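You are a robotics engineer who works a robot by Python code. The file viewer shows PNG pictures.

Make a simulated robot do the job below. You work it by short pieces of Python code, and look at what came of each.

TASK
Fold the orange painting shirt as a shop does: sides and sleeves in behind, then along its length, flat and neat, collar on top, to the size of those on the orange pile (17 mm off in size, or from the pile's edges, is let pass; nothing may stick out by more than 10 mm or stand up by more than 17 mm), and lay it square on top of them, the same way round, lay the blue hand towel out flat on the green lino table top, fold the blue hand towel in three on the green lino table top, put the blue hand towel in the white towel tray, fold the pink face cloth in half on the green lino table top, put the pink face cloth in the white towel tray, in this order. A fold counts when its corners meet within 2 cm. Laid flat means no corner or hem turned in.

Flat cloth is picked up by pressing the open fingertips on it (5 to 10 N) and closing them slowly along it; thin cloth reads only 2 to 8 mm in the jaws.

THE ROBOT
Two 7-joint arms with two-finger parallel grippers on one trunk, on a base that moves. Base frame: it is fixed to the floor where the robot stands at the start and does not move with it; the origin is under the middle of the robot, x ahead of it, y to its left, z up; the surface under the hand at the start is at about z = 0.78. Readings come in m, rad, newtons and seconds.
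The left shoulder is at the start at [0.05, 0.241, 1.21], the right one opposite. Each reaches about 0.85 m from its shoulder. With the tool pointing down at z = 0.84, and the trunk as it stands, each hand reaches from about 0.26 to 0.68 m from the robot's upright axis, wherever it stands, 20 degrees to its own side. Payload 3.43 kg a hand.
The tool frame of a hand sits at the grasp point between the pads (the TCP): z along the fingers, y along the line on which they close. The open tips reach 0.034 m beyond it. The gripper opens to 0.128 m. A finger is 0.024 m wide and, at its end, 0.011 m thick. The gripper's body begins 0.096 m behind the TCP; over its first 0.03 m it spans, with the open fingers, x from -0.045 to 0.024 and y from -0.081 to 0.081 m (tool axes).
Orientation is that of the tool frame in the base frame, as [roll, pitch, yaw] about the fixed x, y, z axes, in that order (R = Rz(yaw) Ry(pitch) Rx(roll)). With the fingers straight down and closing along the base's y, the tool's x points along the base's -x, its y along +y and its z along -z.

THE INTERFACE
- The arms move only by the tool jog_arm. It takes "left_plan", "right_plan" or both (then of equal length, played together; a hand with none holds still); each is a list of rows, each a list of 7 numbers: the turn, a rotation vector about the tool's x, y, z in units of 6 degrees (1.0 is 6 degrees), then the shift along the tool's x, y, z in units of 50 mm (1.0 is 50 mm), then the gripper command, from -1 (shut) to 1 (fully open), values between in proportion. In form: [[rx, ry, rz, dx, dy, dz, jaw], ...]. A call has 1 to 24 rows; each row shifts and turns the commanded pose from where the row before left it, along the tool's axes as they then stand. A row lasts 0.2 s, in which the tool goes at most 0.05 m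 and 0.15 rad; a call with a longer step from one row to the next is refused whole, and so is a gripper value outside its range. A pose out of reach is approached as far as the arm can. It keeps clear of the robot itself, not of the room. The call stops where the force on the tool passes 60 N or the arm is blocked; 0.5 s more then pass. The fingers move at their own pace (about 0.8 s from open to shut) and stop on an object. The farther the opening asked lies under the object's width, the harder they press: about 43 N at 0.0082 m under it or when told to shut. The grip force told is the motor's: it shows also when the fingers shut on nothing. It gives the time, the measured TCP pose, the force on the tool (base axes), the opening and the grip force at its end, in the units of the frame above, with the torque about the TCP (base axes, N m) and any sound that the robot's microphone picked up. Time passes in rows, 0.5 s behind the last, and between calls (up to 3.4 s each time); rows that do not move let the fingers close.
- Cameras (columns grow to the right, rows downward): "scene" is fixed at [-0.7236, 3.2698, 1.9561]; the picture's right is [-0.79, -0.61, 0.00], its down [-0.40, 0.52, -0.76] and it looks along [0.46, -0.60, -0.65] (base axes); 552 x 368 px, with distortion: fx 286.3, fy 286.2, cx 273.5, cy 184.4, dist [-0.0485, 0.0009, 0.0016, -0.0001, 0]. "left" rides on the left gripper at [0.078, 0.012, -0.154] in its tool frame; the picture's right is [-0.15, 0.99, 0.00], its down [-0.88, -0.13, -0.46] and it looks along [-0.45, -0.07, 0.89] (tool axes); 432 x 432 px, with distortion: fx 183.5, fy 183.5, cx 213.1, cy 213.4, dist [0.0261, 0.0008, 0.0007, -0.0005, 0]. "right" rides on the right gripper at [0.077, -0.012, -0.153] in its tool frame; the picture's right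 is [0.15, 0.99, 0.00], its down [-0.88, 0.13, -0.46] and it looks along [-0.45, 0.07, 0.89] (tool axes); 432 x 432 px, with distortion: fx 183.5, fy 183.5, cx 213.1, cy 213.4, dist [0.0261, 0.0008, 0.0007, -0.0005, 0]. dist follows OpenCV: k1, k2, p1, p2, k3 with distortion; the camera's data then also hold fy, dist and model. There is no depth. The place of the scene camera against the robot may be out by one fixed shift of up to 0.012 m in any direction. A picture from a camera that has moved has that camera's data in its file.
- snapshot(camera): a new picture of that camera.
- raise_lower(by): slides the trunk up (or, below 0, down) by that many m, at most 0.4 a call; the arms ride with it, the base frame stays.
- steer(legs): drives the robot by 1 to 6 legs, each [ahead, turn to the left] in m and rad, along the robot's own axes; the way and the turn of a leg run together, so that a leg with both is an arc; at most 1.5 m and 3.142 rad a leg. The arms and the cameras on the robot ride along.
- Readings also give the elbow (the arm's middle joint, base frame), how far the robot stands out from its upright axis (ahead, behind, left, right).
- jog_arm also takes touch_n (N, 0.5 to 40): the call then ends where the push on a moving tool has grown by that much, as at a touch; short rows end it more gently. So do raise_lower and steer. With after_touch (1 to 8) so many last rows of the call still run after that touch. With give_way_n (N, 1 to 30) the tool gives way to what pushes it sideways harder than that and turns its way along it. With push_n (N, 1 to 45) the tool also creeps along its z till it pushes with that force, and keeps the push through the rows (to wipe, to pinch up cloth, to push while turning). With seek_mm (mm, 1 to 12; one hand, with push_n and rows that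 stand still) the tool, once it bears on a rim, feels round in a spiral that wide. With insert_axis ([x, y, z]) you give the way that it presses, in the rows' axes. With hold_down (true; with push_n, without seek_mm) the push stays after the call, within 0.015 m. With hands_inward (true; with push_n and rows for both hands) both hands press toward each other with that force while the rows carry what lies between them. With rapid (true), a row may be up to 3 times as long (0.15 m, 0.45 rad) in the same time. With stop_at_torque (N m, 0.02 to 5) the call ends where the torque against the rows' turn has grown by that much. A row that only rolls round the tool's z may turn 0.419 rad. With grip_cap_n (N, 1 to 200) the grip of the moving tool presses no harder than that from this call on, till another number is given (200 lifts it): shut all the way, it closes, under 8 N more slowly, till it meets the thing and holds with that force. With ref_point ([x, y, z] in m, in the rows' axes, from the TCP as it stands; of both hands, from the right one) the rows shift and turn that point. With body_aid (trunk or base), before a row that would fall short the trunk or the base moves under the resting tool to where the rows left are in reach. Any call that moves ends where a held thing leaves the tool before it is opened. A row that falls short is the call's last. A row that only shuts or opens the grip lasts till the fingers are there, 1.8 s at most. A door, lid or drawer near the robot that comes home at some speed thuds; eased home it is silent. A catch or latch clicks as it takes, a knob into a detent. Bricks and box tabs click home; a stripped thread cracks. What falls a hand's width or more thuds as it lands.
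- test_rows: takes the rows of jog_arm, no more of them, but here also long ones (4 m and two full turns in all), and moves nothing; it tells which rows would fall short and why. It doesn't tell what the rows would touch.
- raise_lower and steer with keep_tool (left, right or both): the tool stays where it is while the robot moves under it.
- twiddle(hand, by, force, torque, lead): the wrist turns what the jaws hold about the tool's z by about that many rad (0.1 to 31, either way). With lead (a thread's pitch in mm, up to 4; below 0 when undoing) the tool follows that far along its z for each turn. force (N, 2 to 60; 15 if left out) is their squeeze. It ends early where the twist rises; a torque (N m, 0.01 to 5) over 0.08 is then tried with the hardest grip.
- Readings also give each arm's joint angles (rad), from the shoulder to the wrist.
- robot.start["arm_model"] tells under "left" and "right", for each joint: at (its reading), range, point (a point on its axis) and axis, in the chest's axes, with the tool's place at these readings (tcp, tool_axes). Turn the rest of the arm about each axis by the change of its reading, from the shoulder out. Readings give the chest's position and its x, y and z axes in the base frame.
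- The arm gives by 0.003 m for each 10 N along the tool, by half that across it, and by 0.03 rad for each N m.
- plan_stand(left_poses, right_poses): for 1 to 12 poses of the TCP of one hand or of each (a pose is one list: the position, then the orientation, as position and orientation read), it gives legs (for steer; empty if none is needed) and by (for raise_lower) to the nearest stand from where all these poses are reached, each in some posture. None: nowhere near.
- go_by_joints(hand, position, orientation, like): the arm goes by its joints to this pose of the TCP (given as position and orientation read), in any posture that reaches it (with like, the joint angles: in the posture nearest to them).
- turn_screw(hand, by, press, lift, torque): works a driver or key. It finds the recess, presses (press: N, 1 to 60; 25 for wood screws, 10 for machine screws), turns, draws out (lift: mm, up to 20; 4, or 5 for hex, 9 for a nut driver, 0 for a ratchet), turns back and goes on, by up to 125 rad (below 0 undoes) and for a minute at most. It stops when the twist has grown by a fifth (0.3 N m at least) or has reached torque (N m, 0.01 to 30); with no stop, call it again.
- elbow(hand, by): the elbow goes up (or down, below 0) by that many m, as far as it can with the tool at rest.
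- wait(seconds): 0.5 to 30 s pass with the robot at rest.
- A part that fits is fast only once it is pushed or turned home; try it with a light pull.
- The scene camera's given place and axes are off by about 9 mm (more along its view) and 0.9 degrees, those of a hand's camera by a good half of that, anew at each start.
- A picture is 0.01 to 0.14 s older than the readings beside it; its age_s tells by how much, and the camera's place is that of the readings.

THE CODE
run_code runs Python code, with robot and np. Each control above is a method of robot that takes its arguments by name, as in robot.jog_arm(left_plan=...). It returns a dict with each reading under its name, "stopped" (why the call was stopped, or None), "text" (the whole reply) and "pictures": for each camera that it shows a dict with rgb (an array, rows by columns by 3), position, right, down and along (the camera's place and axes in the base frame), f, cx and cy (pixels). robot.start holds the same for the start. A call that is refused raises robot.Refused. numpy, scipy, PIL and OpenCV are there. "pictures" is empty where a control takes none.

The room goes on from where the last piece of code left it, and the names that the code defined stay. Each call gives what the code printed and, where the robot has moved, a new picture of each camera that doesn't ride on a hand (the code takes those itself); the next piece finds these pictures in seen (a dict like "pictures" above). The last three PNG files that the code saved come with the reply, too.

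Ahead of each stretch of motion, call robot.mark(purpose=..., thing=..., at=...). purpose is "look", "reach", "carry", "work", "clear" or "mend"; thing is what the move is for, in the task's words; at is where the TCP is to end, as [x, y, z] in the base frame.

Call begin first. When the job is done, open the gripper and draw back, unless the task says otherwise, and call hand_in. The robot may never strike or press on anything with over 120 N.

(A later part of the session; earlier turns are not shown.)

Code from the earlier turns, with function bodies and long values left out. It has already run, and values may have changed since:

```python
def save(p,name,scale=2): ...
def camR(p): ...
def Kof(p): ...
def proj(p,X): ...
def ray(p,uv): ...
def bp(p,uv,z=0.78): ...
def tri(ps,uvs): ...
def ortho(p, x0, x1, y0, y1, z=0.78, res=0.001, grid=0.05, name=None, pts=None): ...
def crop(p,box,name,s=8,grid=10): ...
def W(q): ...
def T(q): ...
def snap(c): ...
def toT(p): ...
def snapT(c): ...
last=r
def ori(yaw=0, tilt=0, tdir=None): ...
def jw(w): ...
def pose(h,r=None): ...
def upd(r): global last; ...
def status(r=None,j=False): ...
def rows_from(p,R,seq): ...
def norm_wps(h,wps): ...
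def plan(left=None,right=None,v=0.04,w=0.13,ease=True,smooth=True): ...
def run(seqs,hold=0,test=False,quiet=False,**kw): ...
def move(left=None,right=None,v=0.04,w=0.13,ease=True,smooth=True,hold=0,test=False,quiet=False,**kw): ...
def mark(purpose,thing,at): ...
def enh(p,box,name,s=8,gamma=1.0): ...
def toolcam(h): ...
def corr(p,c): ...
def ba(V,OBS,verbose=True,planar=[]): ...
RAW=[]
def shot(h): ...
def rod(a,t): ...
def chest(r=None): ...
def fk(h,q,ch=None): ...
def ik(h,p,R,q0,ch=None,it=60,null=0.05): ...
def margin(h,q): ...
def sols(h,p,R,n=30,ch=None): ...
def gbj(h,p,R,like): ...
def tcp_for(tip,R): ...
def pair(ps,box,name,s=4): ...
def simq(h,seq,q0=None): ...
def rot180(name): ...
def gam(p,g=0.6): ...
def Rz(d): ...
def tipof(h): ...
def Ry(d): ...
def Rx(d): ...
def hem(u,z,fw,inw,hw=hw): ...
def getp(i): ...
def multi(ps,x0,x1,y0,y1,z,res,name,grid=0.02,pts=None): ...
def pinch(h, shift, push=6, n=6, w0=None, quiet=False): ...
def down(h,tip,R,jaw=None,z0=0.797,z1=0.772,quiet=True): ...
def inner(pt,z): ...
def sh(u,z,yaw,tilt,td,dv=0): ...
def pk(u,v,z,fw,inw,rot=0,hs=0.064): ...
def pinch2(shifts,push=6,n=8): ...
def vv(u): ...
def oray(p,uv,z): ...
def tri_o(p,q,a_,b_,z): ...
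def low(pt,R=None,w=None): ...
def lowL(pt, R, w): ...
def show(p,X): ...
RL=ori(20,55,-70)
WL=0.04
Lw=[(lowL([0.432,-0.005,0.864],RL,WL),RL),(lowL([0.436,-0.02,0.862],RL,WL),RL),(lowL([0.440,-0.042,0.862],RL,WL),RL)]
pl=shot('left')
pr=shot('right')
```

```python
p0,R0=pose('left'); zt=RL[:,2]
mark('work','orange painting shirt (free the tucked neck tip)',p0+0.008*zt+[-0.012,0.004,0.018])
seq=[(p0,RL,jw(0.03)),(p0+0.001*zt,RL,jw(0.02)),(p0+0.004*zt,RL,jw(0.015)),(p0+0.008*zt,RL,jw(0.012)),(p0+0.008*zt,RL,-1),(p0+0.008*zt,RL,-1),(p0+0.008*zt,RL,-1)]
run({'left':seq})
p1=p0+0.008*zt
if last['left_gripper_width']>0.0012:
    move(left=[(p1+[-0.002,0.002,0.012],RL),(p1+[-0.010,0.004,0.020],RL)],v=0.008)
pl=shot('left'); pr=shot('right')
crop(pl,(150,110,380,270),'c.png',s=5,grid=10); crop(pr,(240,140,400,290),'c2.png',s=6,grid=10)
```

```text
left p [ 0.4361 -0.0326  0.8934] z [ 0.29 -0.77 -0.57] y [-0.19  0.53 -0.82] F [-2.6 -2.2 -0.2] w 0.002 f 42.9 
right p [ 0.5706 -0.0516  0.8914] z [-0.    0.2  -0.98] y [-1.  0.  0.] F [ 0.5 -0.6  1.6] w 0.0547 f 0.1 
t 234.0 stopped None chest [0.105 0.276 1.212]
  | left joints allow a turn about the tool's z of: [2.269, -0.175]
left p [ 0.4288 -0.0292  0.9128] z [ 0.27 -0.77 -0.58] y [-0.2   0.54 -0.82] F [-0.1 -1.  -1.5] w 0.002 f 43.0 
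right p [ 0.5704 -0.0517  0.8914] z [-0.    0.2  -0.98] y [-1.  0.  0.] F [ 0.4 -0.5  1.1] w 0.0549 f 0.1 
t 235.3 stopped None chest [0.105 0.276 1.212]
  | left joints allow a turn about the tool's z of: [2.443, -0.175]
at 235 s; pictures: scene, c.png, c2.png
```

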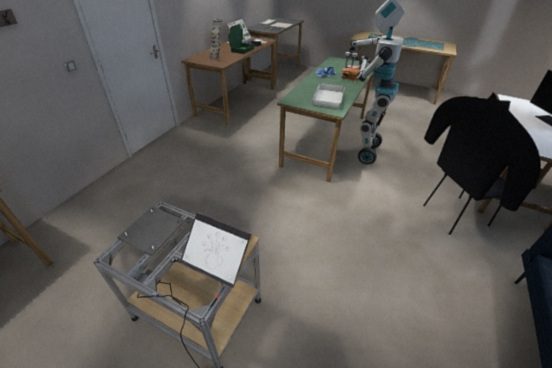

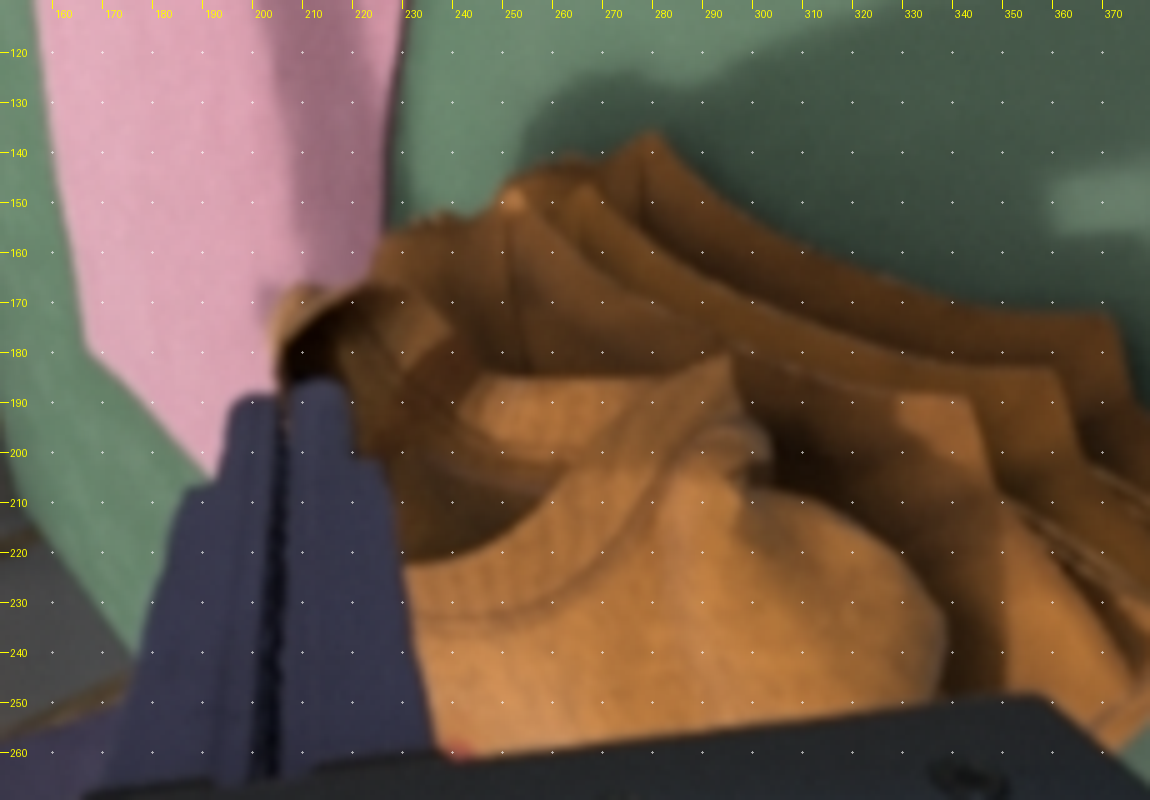

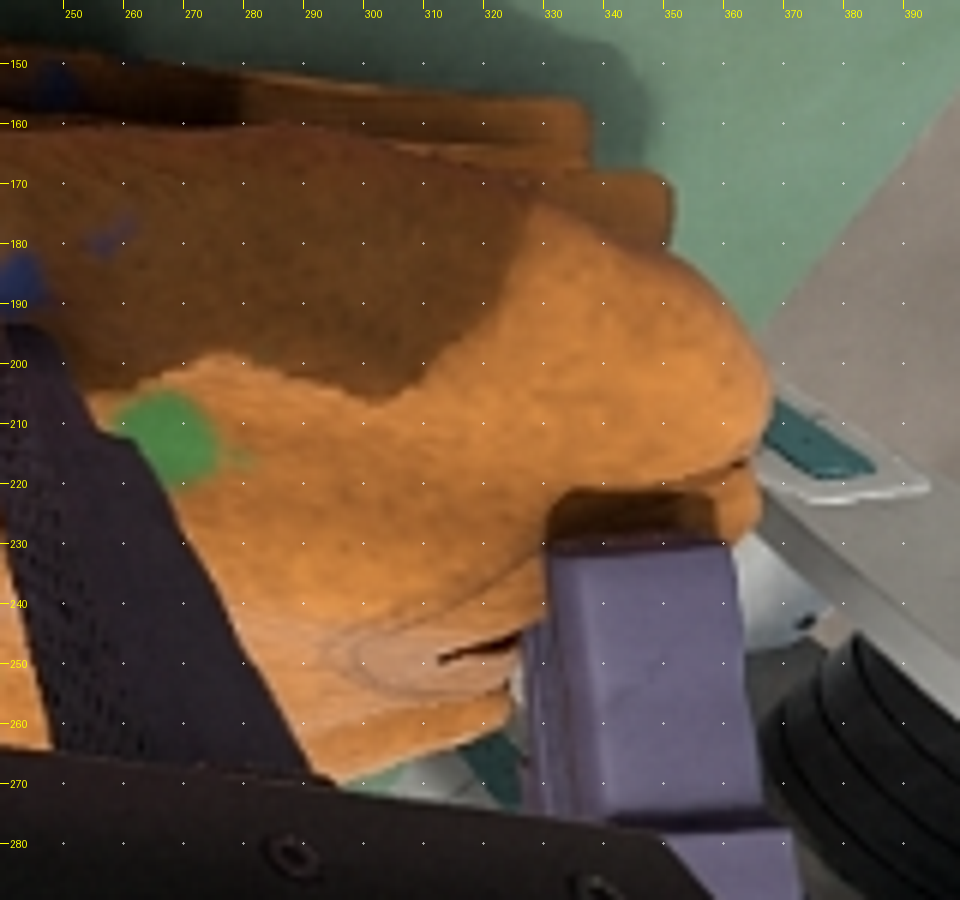

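```python
tp=tipof('left'); print(tp, last['left_joint angles'])
print([ (j['range']) for j in robot.start['arm_model']['left']['joints']] if 'joints' in robot.start['arm_model']['left'] else robot.start['arm_model']['left'].keys())
for a in (25,35,45,55):
    R=Ry(a)@RL
    wp=[(tcp_for(tp+[0.004,0.002,0.008],R),R),(tcp_for([0.44,-0.048,0.868],R),R)]
    print(a,R[:,2].round(2),R[:,0].round(2),simq('left',plan(left=wp)['left'])); t=move(left=wp,test=True)
```

```text
[ 0.43817202 -0.055393    0.89320578] [0.576, -0.215, -1.304, 1.597, 0.316, -0.981, 1.827]
dict_keys(['at', 'range', 'point', 'axis', 'slides', 'tcp', 'tool_axes'])
25 [ 0.01 -0.77 -0.64] [-0.85 -0.34  0.4 ] (array([ 0.73, -0.19, -1.27,  1.41,  0.87, -0.93,  1.85]), np.float64(0.0), np.float64(0.18), array([0.36, 0.45, 0.99]))
TEST 6 every row is in reach
35 [-0.1  -0.77 -0.63] [-0.77 -0.34  0.54] (array([ 0.78, -0.2 , -1.25,  1.3 ,  1.09, -0.94,  1.81]), np.float64(0.0), np.float64(0.17), array([0.37, 0.44, 1.  ]))
TEST 7 every row is in reach
45 [-0.21 -0.77 -0.6 ] [-0.66 -0.34  0.66] (array([ 0.82, -0.23, -1.22,  1.17,  1.31, -0.96,  1.75]), np.float64(0.0), np.float64(0.15), array([0.37, 0.43, 1.01]))
TEST 8 every row is in reach
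55 [-0.31 -0.77 -0.56] [-0.54 -0.34  0.77] (array([ 0.86, -0.27, -1.21,  1.01,  1.53, -1.  ,  1.68]), np.float64(0.0), np.float64(0.12), array([0.38, 0.42, 1.03]))
TEST 10 every row is in reach
at 235 s; pictures: scene
```

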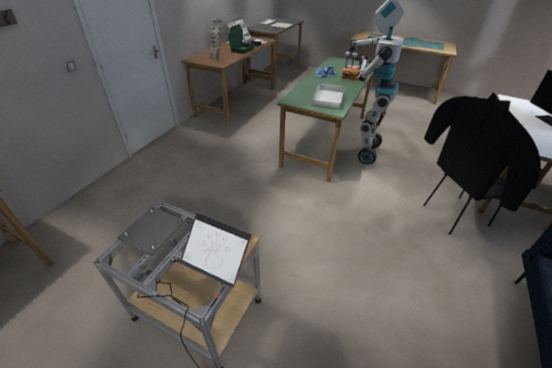

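```python
R40=Ry(40)@RL
mark('work','orange painting shirt (turn the neck tip forward)',tcp_for([0.441,-0.052,0.902],R40))
move(left=[(tcp_for([0.441,-0.052,0.902],R40),R40)],w=0.1)
pl=shot('left'); pr=shot('right')
crop(pl,(150,110,380,290),'c.png',s=5,grid=10); crop(pr,(240,140,420,290),'c2.png',s=6,grid=10); print(len(RAW))
```

```text
left p [ 0.4453 -0.0262  0.9238] z [-0.15 -0.77 -0.62] y [-0.67  0.54 -0.51] F [ 1.6 -2.2 -1.4] w 0.0018 f 43.0 
right p [ 0.5704 -0.0517  0.8914] z [-0.    0.2  -0.98] y [-1.  0.  0.] F [ 0.5 -0.6  3.1] w 0.0549 f 0.4 
t 237.8 stopped None chest [0.105 0.276 1.212]
  | left joints allow a turn about the tool's z of: [4.887, -1.047]
134
at 238 s; pictures: scene, c.png, c2.png
```

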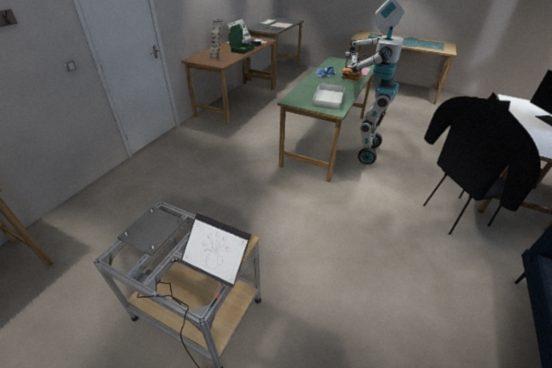

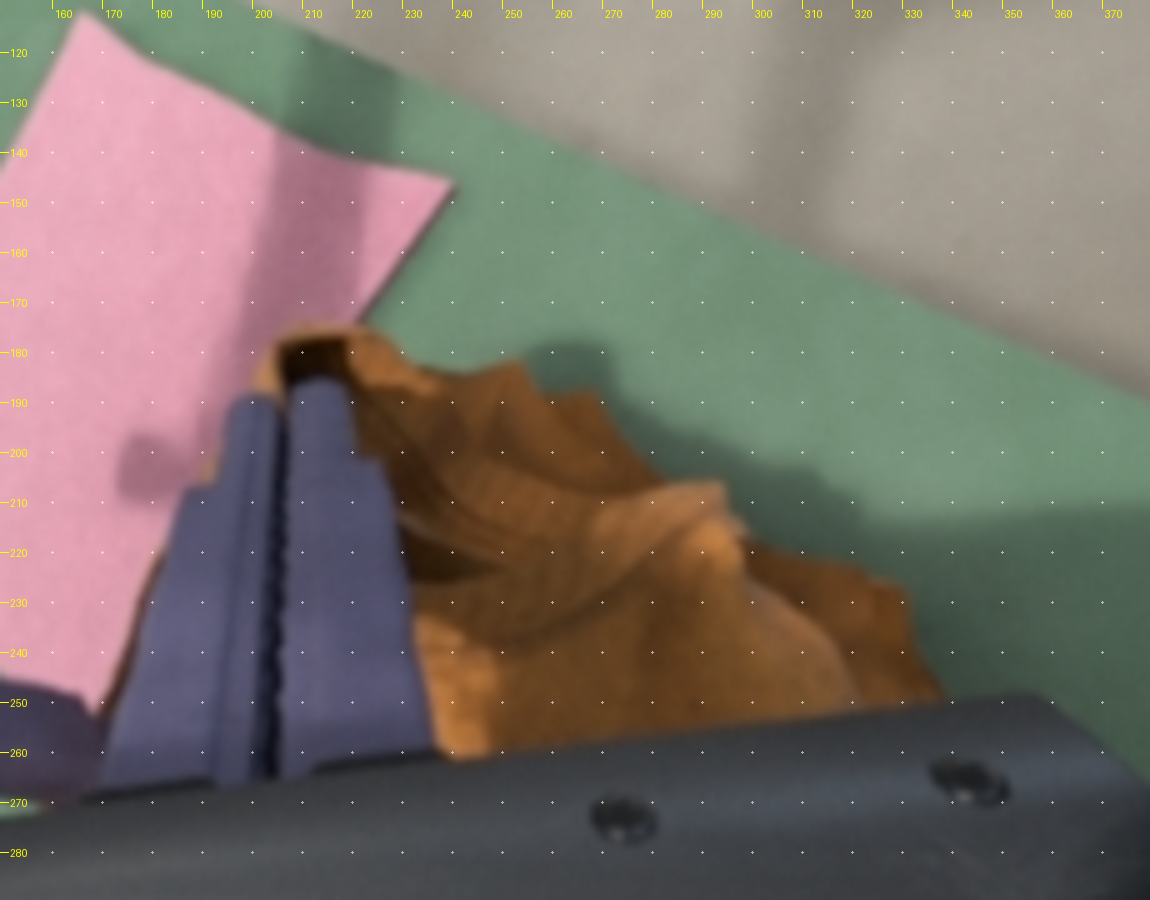

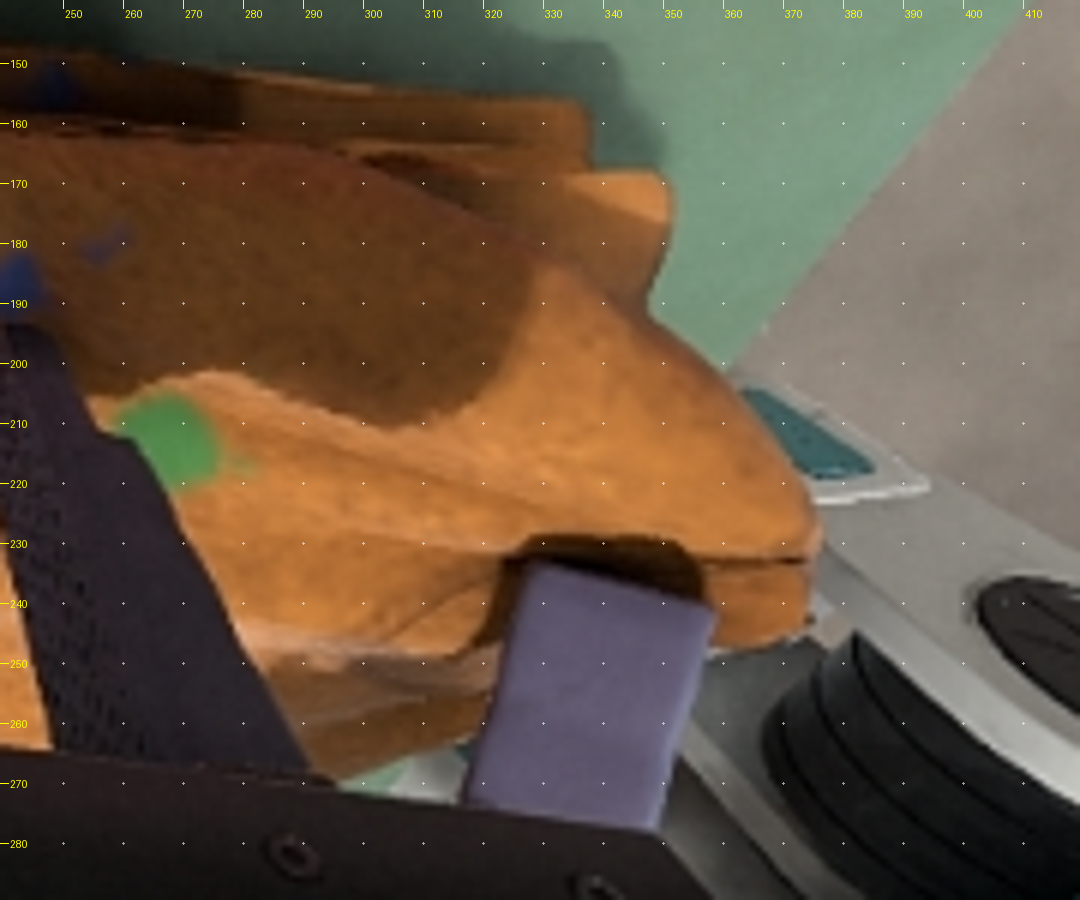

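```python
for z in (0.875,0.885,0.895,0.905): print(z,bp(pl,(236,187),z).round(3),bp(pl,(220,176),z).round(3))
print('left tip',bp(pl,(294,206),0.85))
R30=Ry(32)@RL
mark('work','orange painting shirt (lay the neck tip down)',tcp_for([0.449,-0.053,0.868],R30))
move(left=[(tcp_for([0.442,-0.054,0.882],R40),R40),(tcp_for([0.449,-0.054,0.868],R30),R30)],v=0.01,w=0.1)
pl=shot('left'); pr=shot('right')
crop(pl,(150,110,380,290),'c.png',s=5,grid=10); crop(pr,(240,140,420,290),'c2.png',s=6,grid=10); print(len(RAW))
```

```text
0.875 [[ 0.415 -0.048  0.875]] [[ 0.416 -0.078  0.875]]
0.885 [[ 0.414 -0.041  0.885]] [[ 0.415 -0.069  0.885]]
0.895 [[ 0.414 -0.035  0.895]] [[ 0.415 -0.061  0.895]]
0.905 [[ 0.413 -0.028  0.905]] [[ 0.414 -0.052  0.905]]
left tip [[0.39580117 0.01018392 0.85      ]]
left p [ 0.4507 -0.0278  0.8895] z [-0.07 -0.77 -0.64] y [-0.61  0.54 -0.58] F [ 2.1 -1.3 -0.1] w 0.0018 f 42.8 
right p [ 0.5706 -0.0516  0.8914] z [-0.    0.2  -0.98] y [-1.  0.  0.] F [ 1.  -0.3  1.1] w 0.0547 f 0.0 
t 239.3 stopped None chest [0.105 0.276 1.212]
  | left joints allow a turn about the tool's z of: [4.887, -1.222]
136
at 239 s; pictures: scene, c.png, c2.png
```

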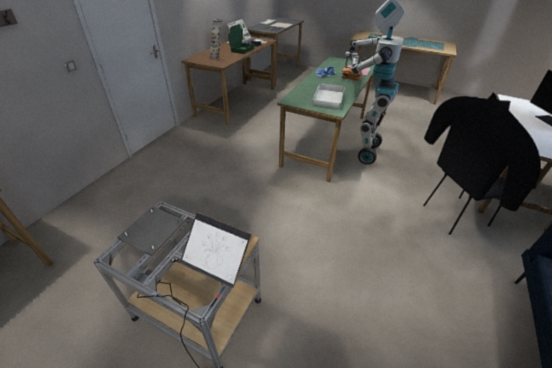

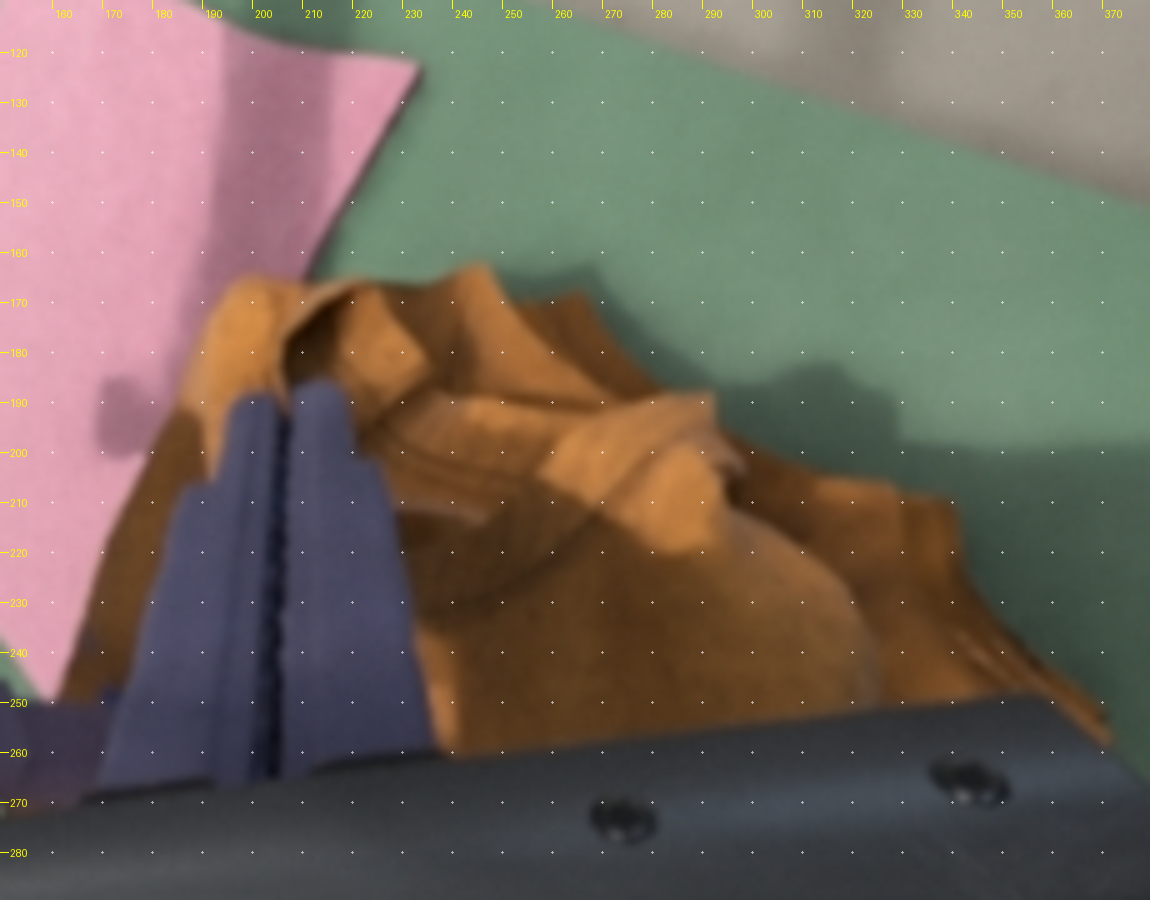

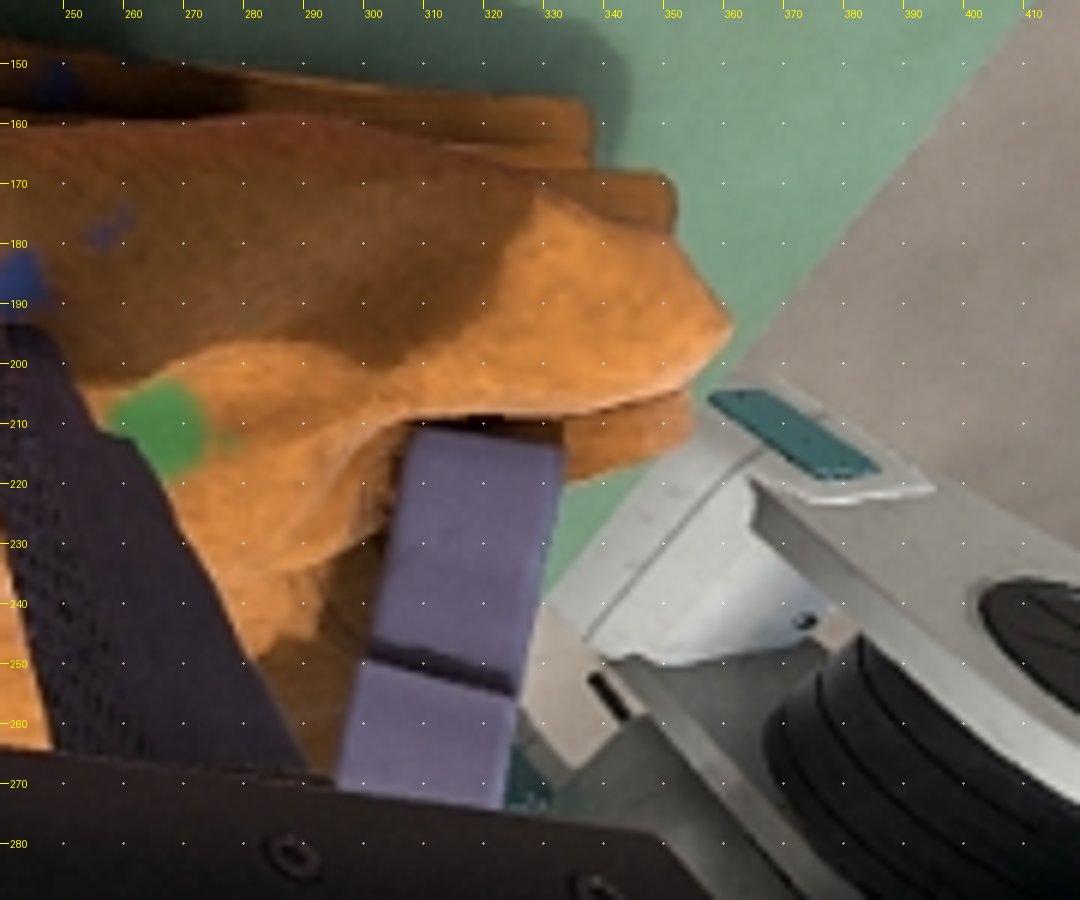

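```python
Ra,Rb,Rc=Ry(24)@RL,Ry(15)@RL,Ry(8)@RL
mark('work','orange painting shirt (push the shoulder seam out)',lowL([0.417,-0.057,0.858],Rc,0.02))
run({'left':[(lowL([0.449,-0.056,0.866],R30,0.008),R30,jw(0.02)),(lowL([0.449,-0.056,0.864],R30,0.02),R30,jw(0.02))]},quiet=True)
r=move(left=[(lowL([0.447,-0.057,0.863],Ra,0.02),Ra),(lowL([0.432,-0.057,0.860],Rb,0.02),Rb),(lowL([0.417,-0.057,0.858],Rc,0.02),Rc)],v=0.006,w=0.06,touch_n=9)
pl=shot('left'); pr=shot('right')
crop(pl,(150,110,380,290),'c.png',s=5,grid=10); crop(pr,(240,140,420,290),'c2.png',s=6,grid=10); print(len(RAW))
```

```text
left p [ 0.413  -0.0366  0.8864] z [ 0.19 -0.77 -0.61] y [-0.31  0.54 -0.78] F [0.4 3.7 2.1] w 0.0198 f 0.1 
right p [ 0.5706 -0.0516  0.8914] z [-0.    0.21 -0.98] y [-1.  0.  0.] F [ 0.3 -1.5  2.4] w 0.0547 f 0.1 
t 242.7 stopped None chest [0.105 0.276 1.211]
  | left joints allow a turn about the tool's z of: [1.571, -0.873]
138
at 243 s; pictures: scene, c.png, c2.png
```

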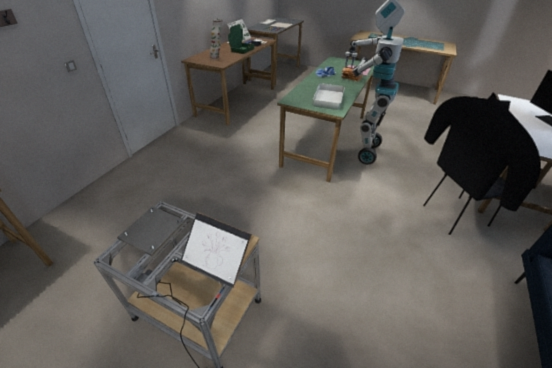

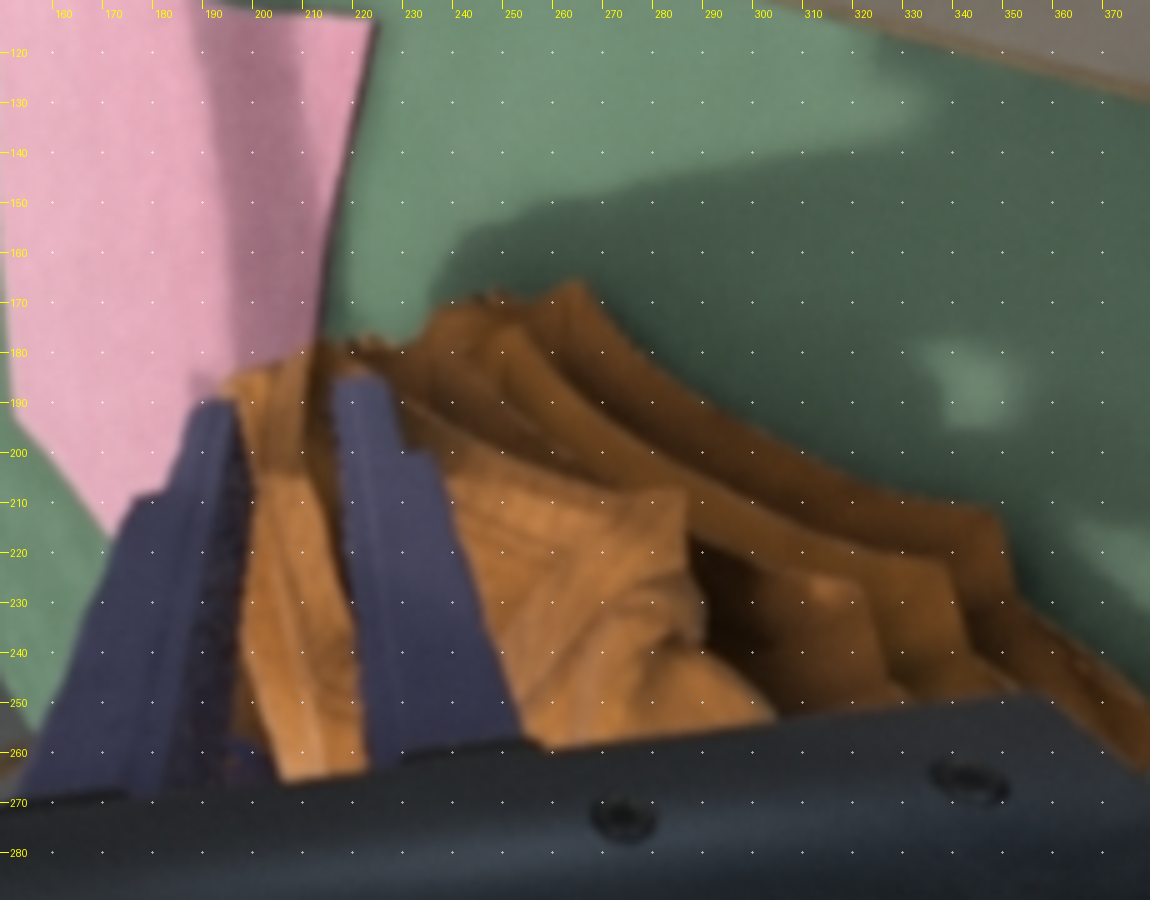

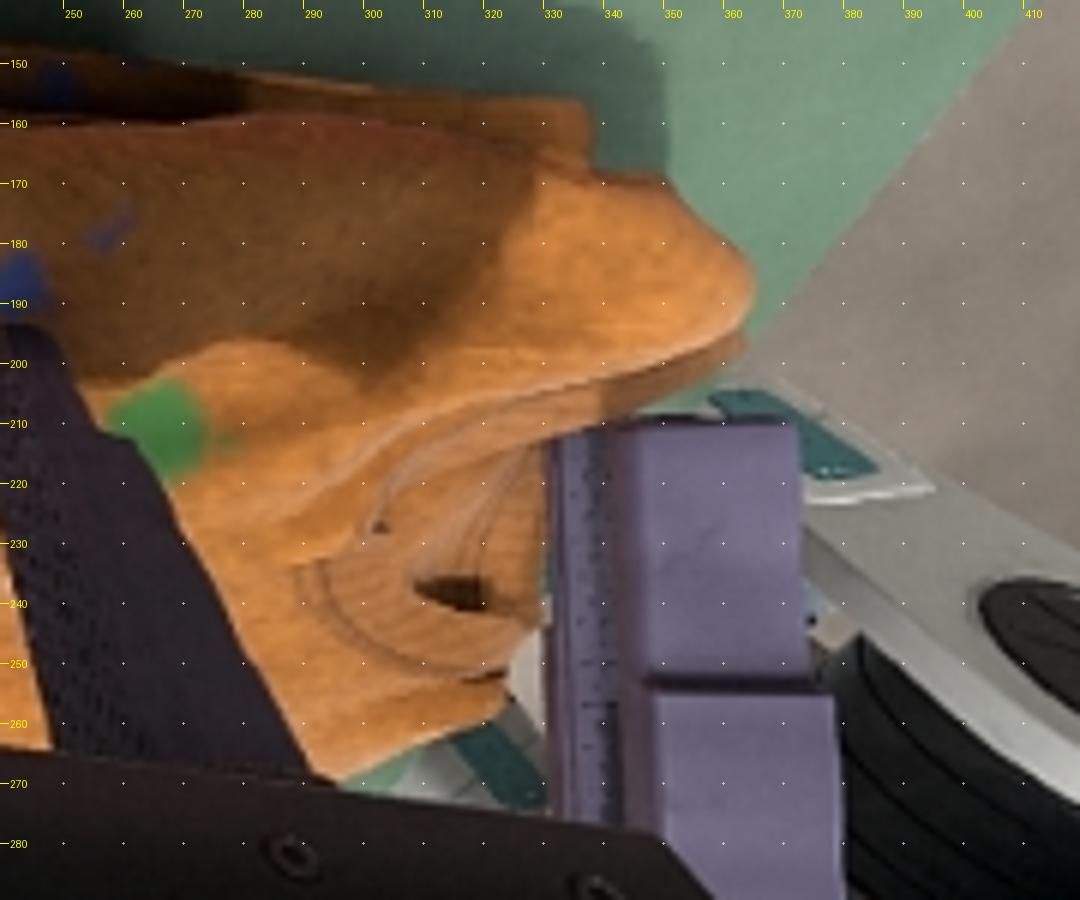

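```python
RLs=ori(15,42,-75)
mark('work','orange painting shirt (ease the collar back to the left)',lowL([0.43,0.05,0.895],RLs,0.02))
r=move(left=[(lowL([0.416,-0.048,0.858],Rc,0.02),Rc),(lowL([0.415,-0.044,0.864],Rc,0.02),Rc),(lowL([0.415,-0.02,0.88],Rc,0.02),Rc),(lowL([0.425,0.07,0.905],RLs,0.02),RLs)],v=0.015,w=0.1)
pl=shot('left'); pr=shot('right')
crop(pl,(130,90,330,270),'c.png',s=6,grid=10); crop(pr,(240,140,420,290),'c2.png',s=6,grid=10); print(len(RAW))
```

```text
left p [0.4199 0.085  0.9368] z [ 0.18 -0.65 -0.74] y [-0.19  0.72 -0.67] F [-2.8  0.3  1.6] w 0.0198 f 0.1 
right p [ 0.5707 -0.0516  0.8914] z [-0.    0.21 -0.98] y [-1.  0.  0.] F [-0.7  0.4  3. ] w 0.0547 f 0.0 
t 245.1 stopped None chest [0.105 0.276 1.211]
  | left joints allow a turn about the tool's z of: [3.665, -1.396]
140
at 245 s; pictures: scene, c.png, c2.png
```

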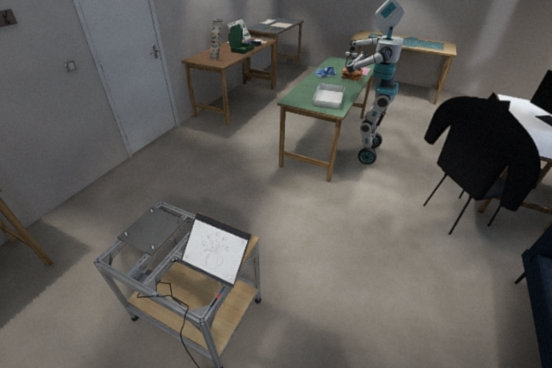

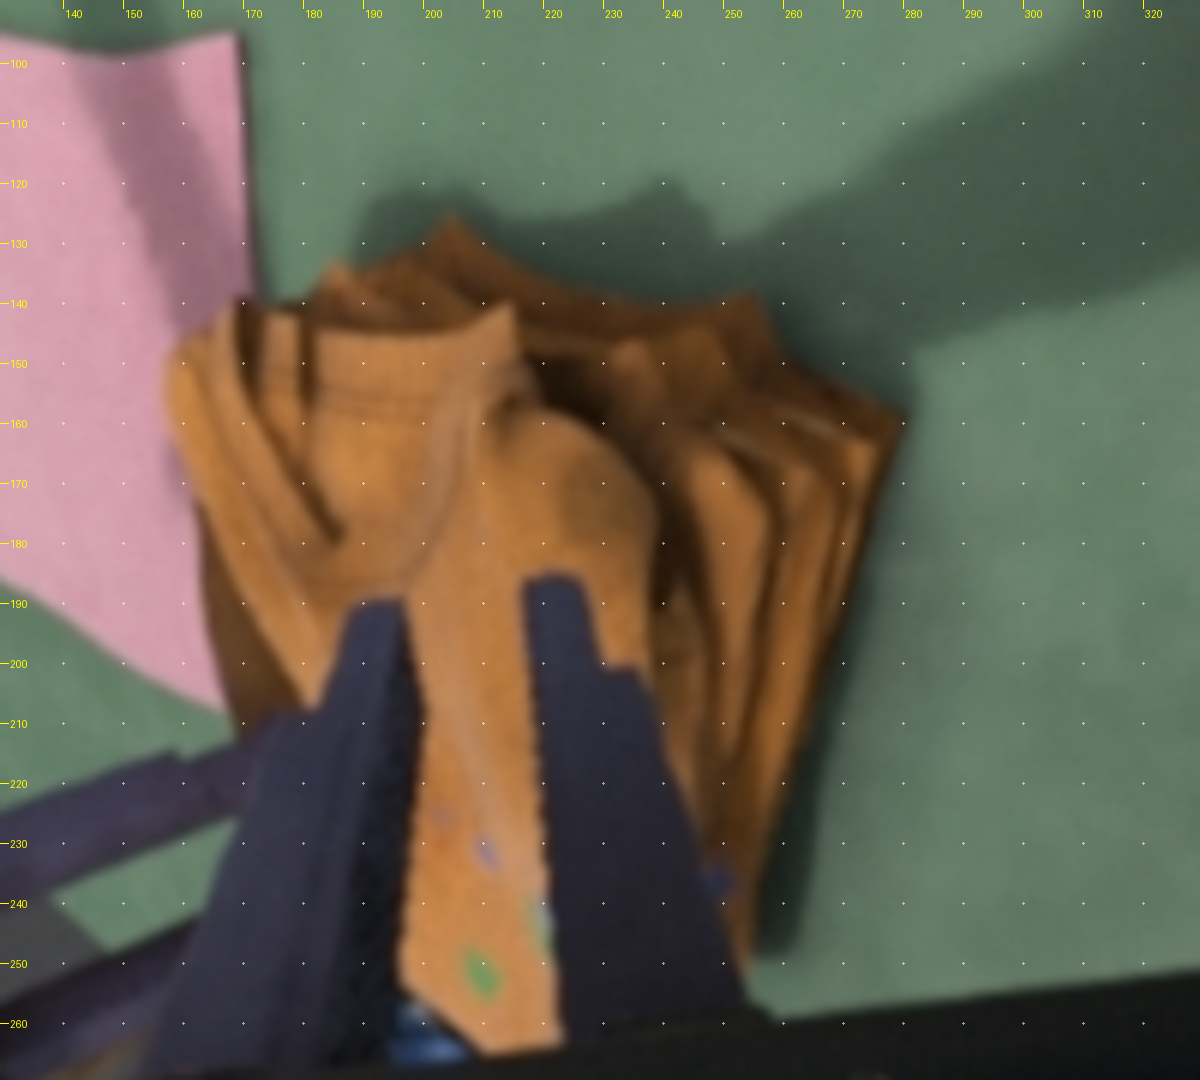

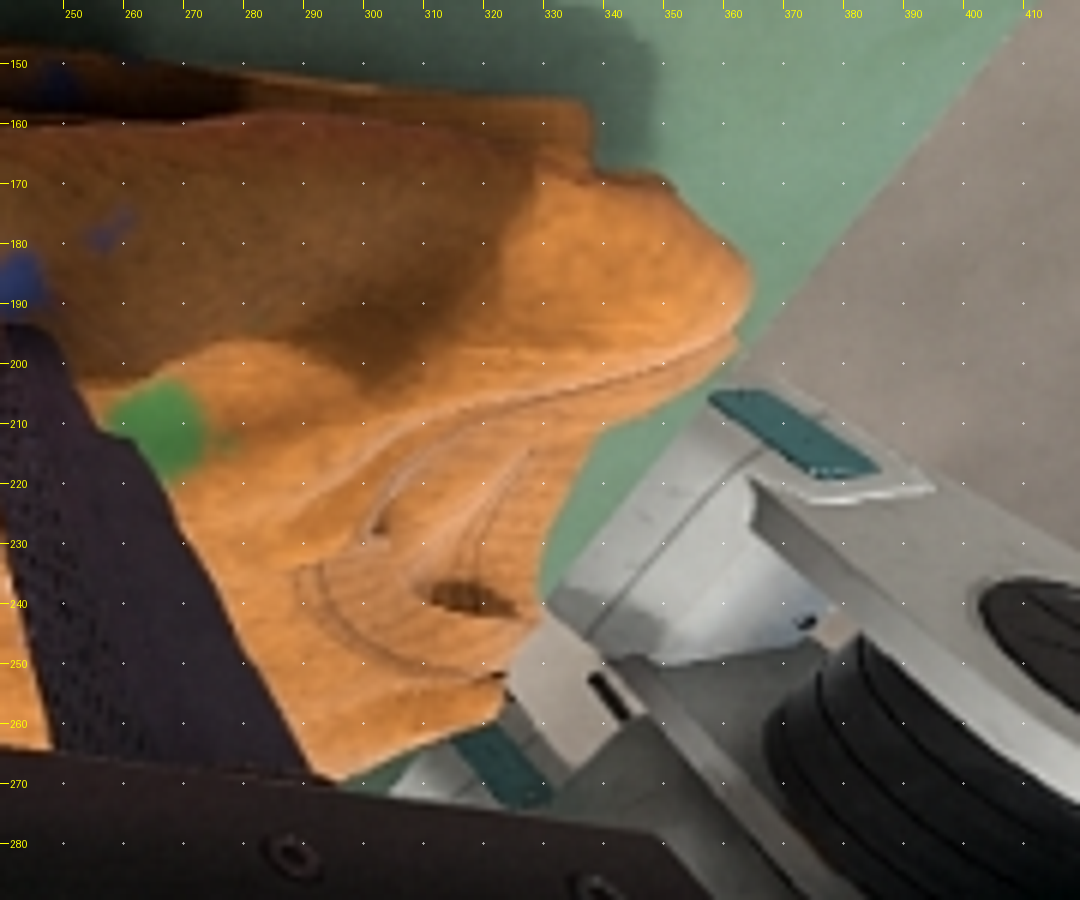

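```python
pa=getp(136)
print('left tip',tri([pl,pa],[(214.3,139.5),(286.5,207)]), bp(pl,(214.3,139.5),0.85))
print('right tip',tri([pl,pr],[(168.5,139),(362,197)]))
print('right shoulder',tri([pl,pr],[(159,148),(364,186)]))
print('green L',bp(pl,(220,243),0.87),'green far',bp(pl,(210,251.5),0.867))
ortho(pl,0.37,0.56,-0.13,0.13,z=0.86,res=0.0003,grid=0.02,name='o.png')
```

```text
left tip (array([0.38941192, 0.01051669, 0.84179768]), [0.05714434400294525, 0.10757220925614712]) [[0.38648083 0.01723091 0.85      ]]
right tip (array([ 0.40603537, -0.07226402,  0.8537294 ]), [0.7698556286221165, 1.2914555457500612])
right shoulder (array([ 0.42201146, -0.08900972,  0.86242993]), [0.35020845254638094, 0.6742357608785228])
green L [[0.53482011 0.05687619 0.87      ]] green far [[0.57561997 0.03483014 0.867     ]]
at 245 s; pictures: o.png
```

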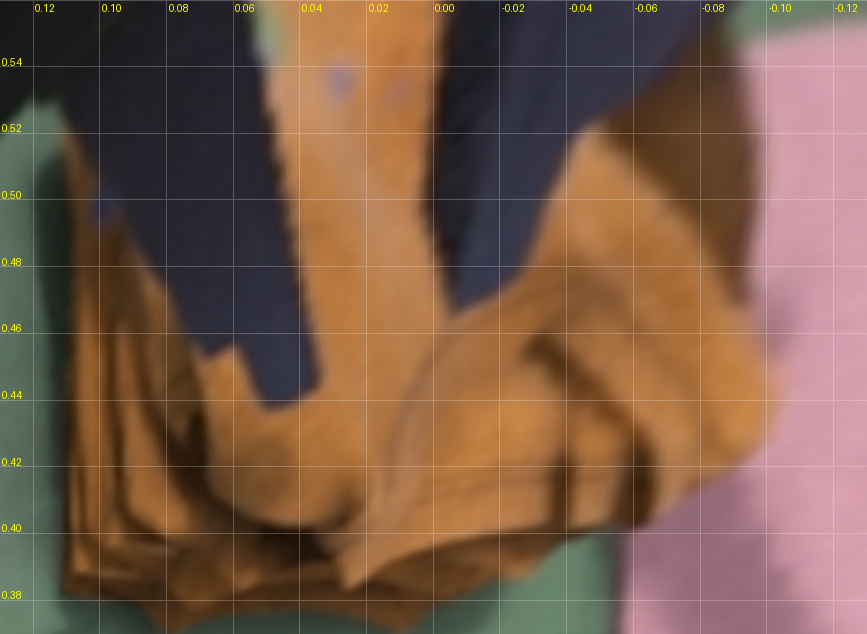

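```python
mark('work','orange painting shirt (draw the collar to the middle)',lowL([0.426,0.048,0.858],RLs,0.02))
move(left=[(lowL([0.425,0.035,0.89],RLs,0.02),RLs),(lowL([0.424,0.027,0.876],RLs,0.02),RLs)],v=0.02,quiet=True)
r=move(left=[(lowL([0.424,0.027,0.856],RLs,0.02),RLs)],v=0.004,ease=False,touch_n=5,quiet=True)
p,R=pose('left'); print(r['stopped'], (tipof('left')+0.01*R[:,1]).round(4))
move(left=[(p+[0.003,0.021,0.0005],RLs)],v=0.006)
pl=shot('left'); pr=shot('right')
crop(pl,(130,90,330,270),'c.png',s=6,grid=10); crop(pr,(240,140,420,290),'c2.png',s=6,grid=10); print(len(RAW))
ortho(pl,0.37,0.56,-0.13,0.13,z=0.86,res=0.0003,grid=0.02,name='o.png')
```

```text
None [0.4244 0.0269 0.8567]
left p [0.4234 0.0631 0.8886] z [ 0.17 -0.65 -0.74] y [-0.19  0.72 -0.67] F [ 0.  -2.3  2. ] w 0.0198 f 0.1 
right p [ 0.5705 -0.0516  0.8914] z [-0.    0.21 -0.98] y [-1.  0.  0.] F [1.1 0.7 1. ] w 0.0547 f 0.1 
t 249.0 stopped None chest [0.105 0.276 1.212]
  | left joints allow a turn about the tool's z of: [2.967, -1.571]
142
at 249 s; pictures: scene, c.png, c2.png, o.png
```

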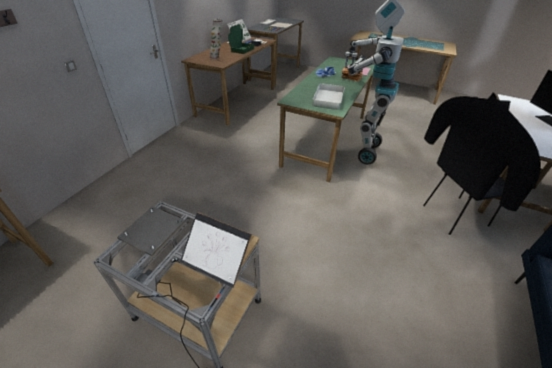

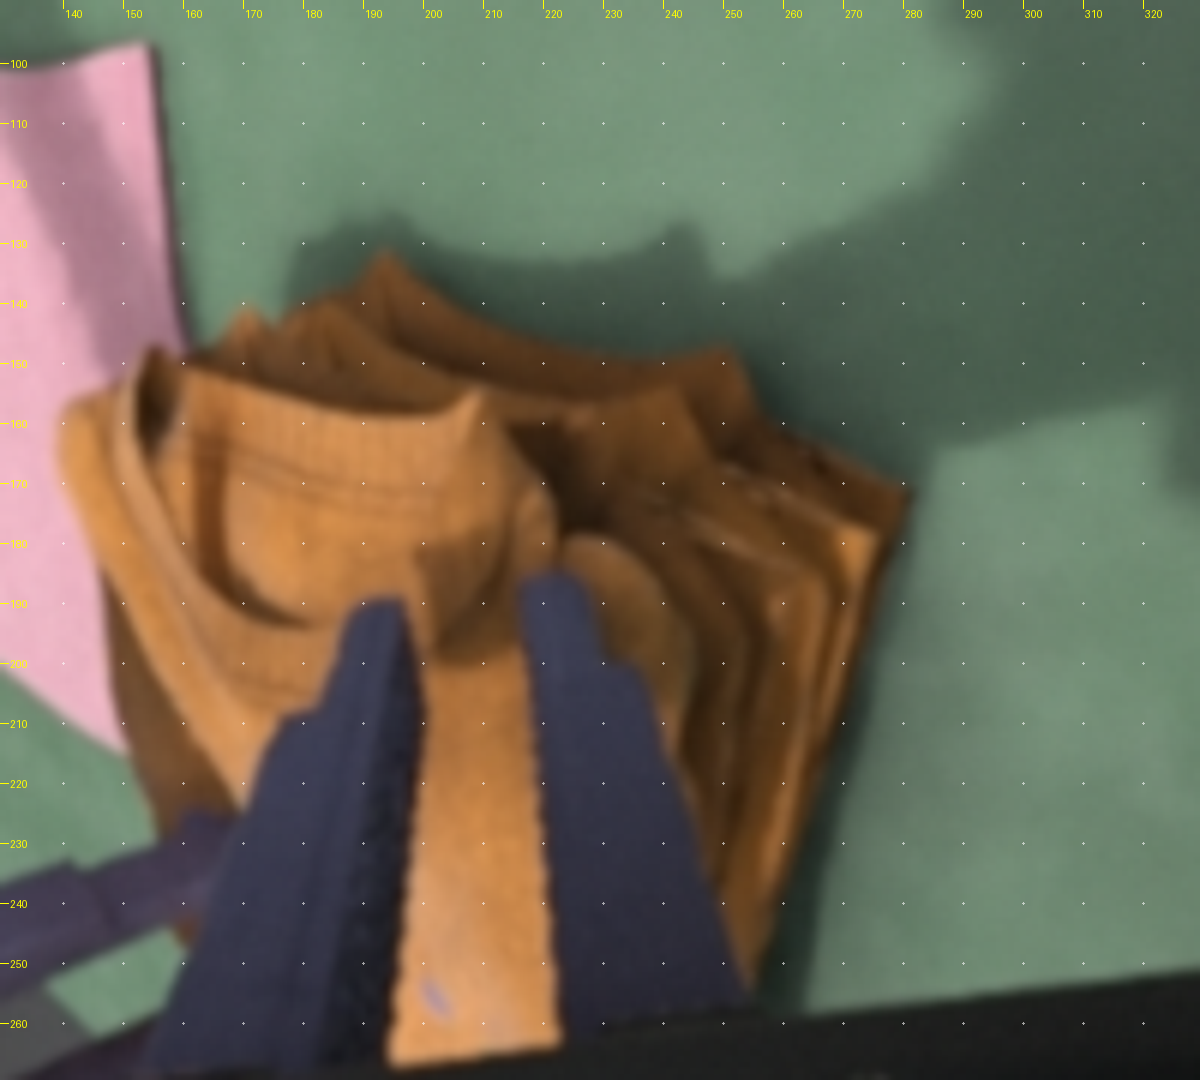

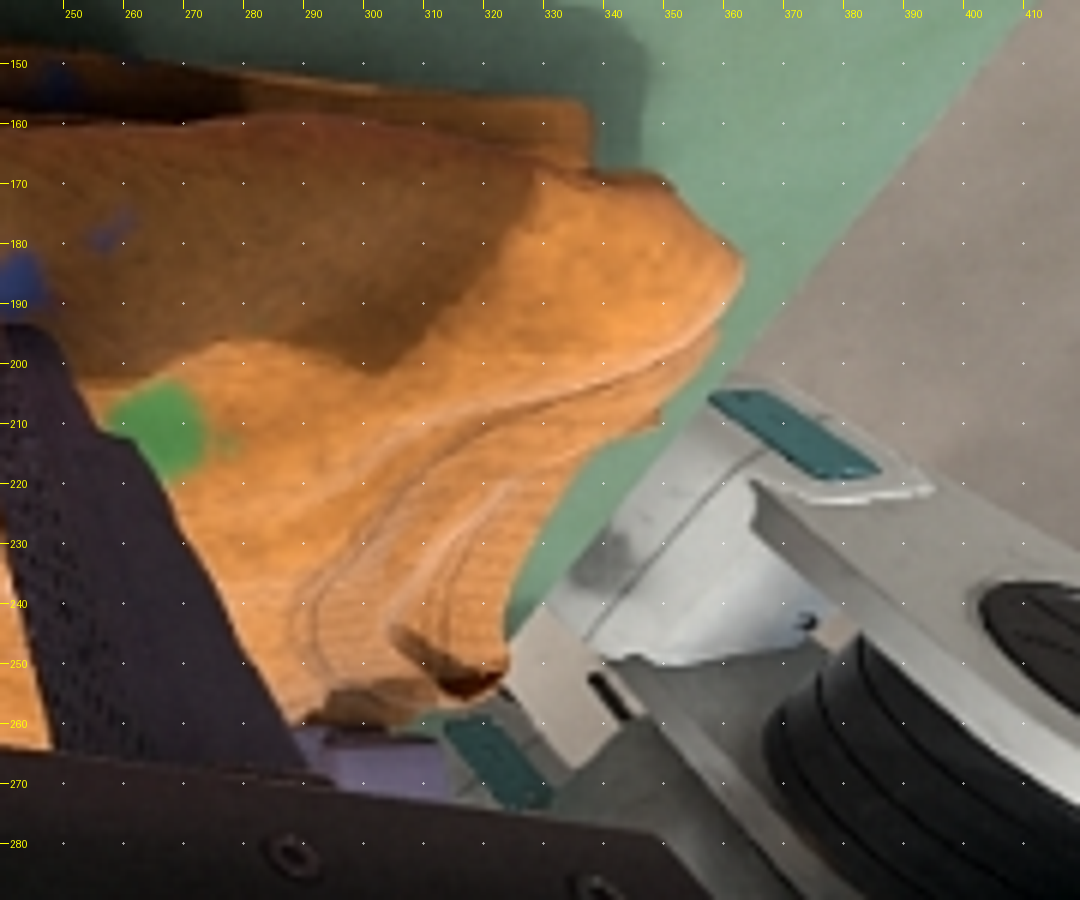

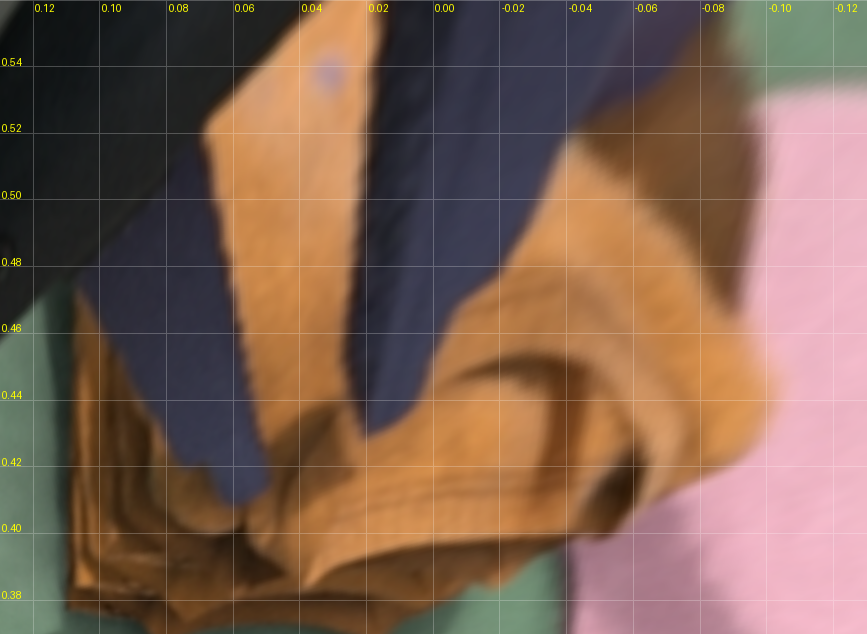

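```python
p,R=pose('left'); q,Q=pose('right')
mark('look','orange painting shirt (size and edges on the pile)',[0.515,-0.025,0.985])
Lw=[(p+[0,0.002,0.02],R,jw(0.03)),(np.array([0.46,0.13,0.945]),ori(-35,28,-80),jw(0.05)),(np.array([0.515,0.17,0.95]),ori(-90,10),jw(0.06))]
Rw=[(q+[0,0,0.02],Q,jw(0.06)),(np.array([0.545,-0.04,0.96]),ori(90,8),1),(np.array([0.515,-0.025,0.985]),ori(90,5),1)]
t=move(left=Lw,right=Rw,test=True)
if 'short' not in t['text']:
    move(left=Lw,right=Rw,v=0.03)
    pl=shot('left'); pr=shot('right')
    save(pl,'l.png'); save(pr,'r.png')
    ortho(pr,0.36,0.66,-0.15,0.15,z=0.862,res=0.0003,grid=0.02,name='o.png'); print(len(RAW),pr['position'],pl['position'])
```

```text
TEST 17 every row is in reach
left p [0.5145 0.1706 0.9505] z [ 0.   -0.17 -0.99] y [1. 0. 0.] F [-2.2 -2.6  2.4] w 0.0597 f 0.1 
right p [ 0.5141 -0.0259  0.9835] z [ 0.01  0.08 -1.  ] y [-1.   -0.   -0.01] F [ 2.3  1.2 -2.6] w 0.1277 f 0.0 
t 252.9 stopped None chest [0.105 0.276 1.214]
  | left joints allow a turn about the tool's z of: [2.793, -3.142] | right joints allow a turn about the tool's z of: [3.665, -2.094]
144 [ 0.52639031 -0.11950153  1.13705834] [0.52688436 0.27016032 1.08787945]
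at 253 s; pictures: scene, l.png, r.png, o.png
```

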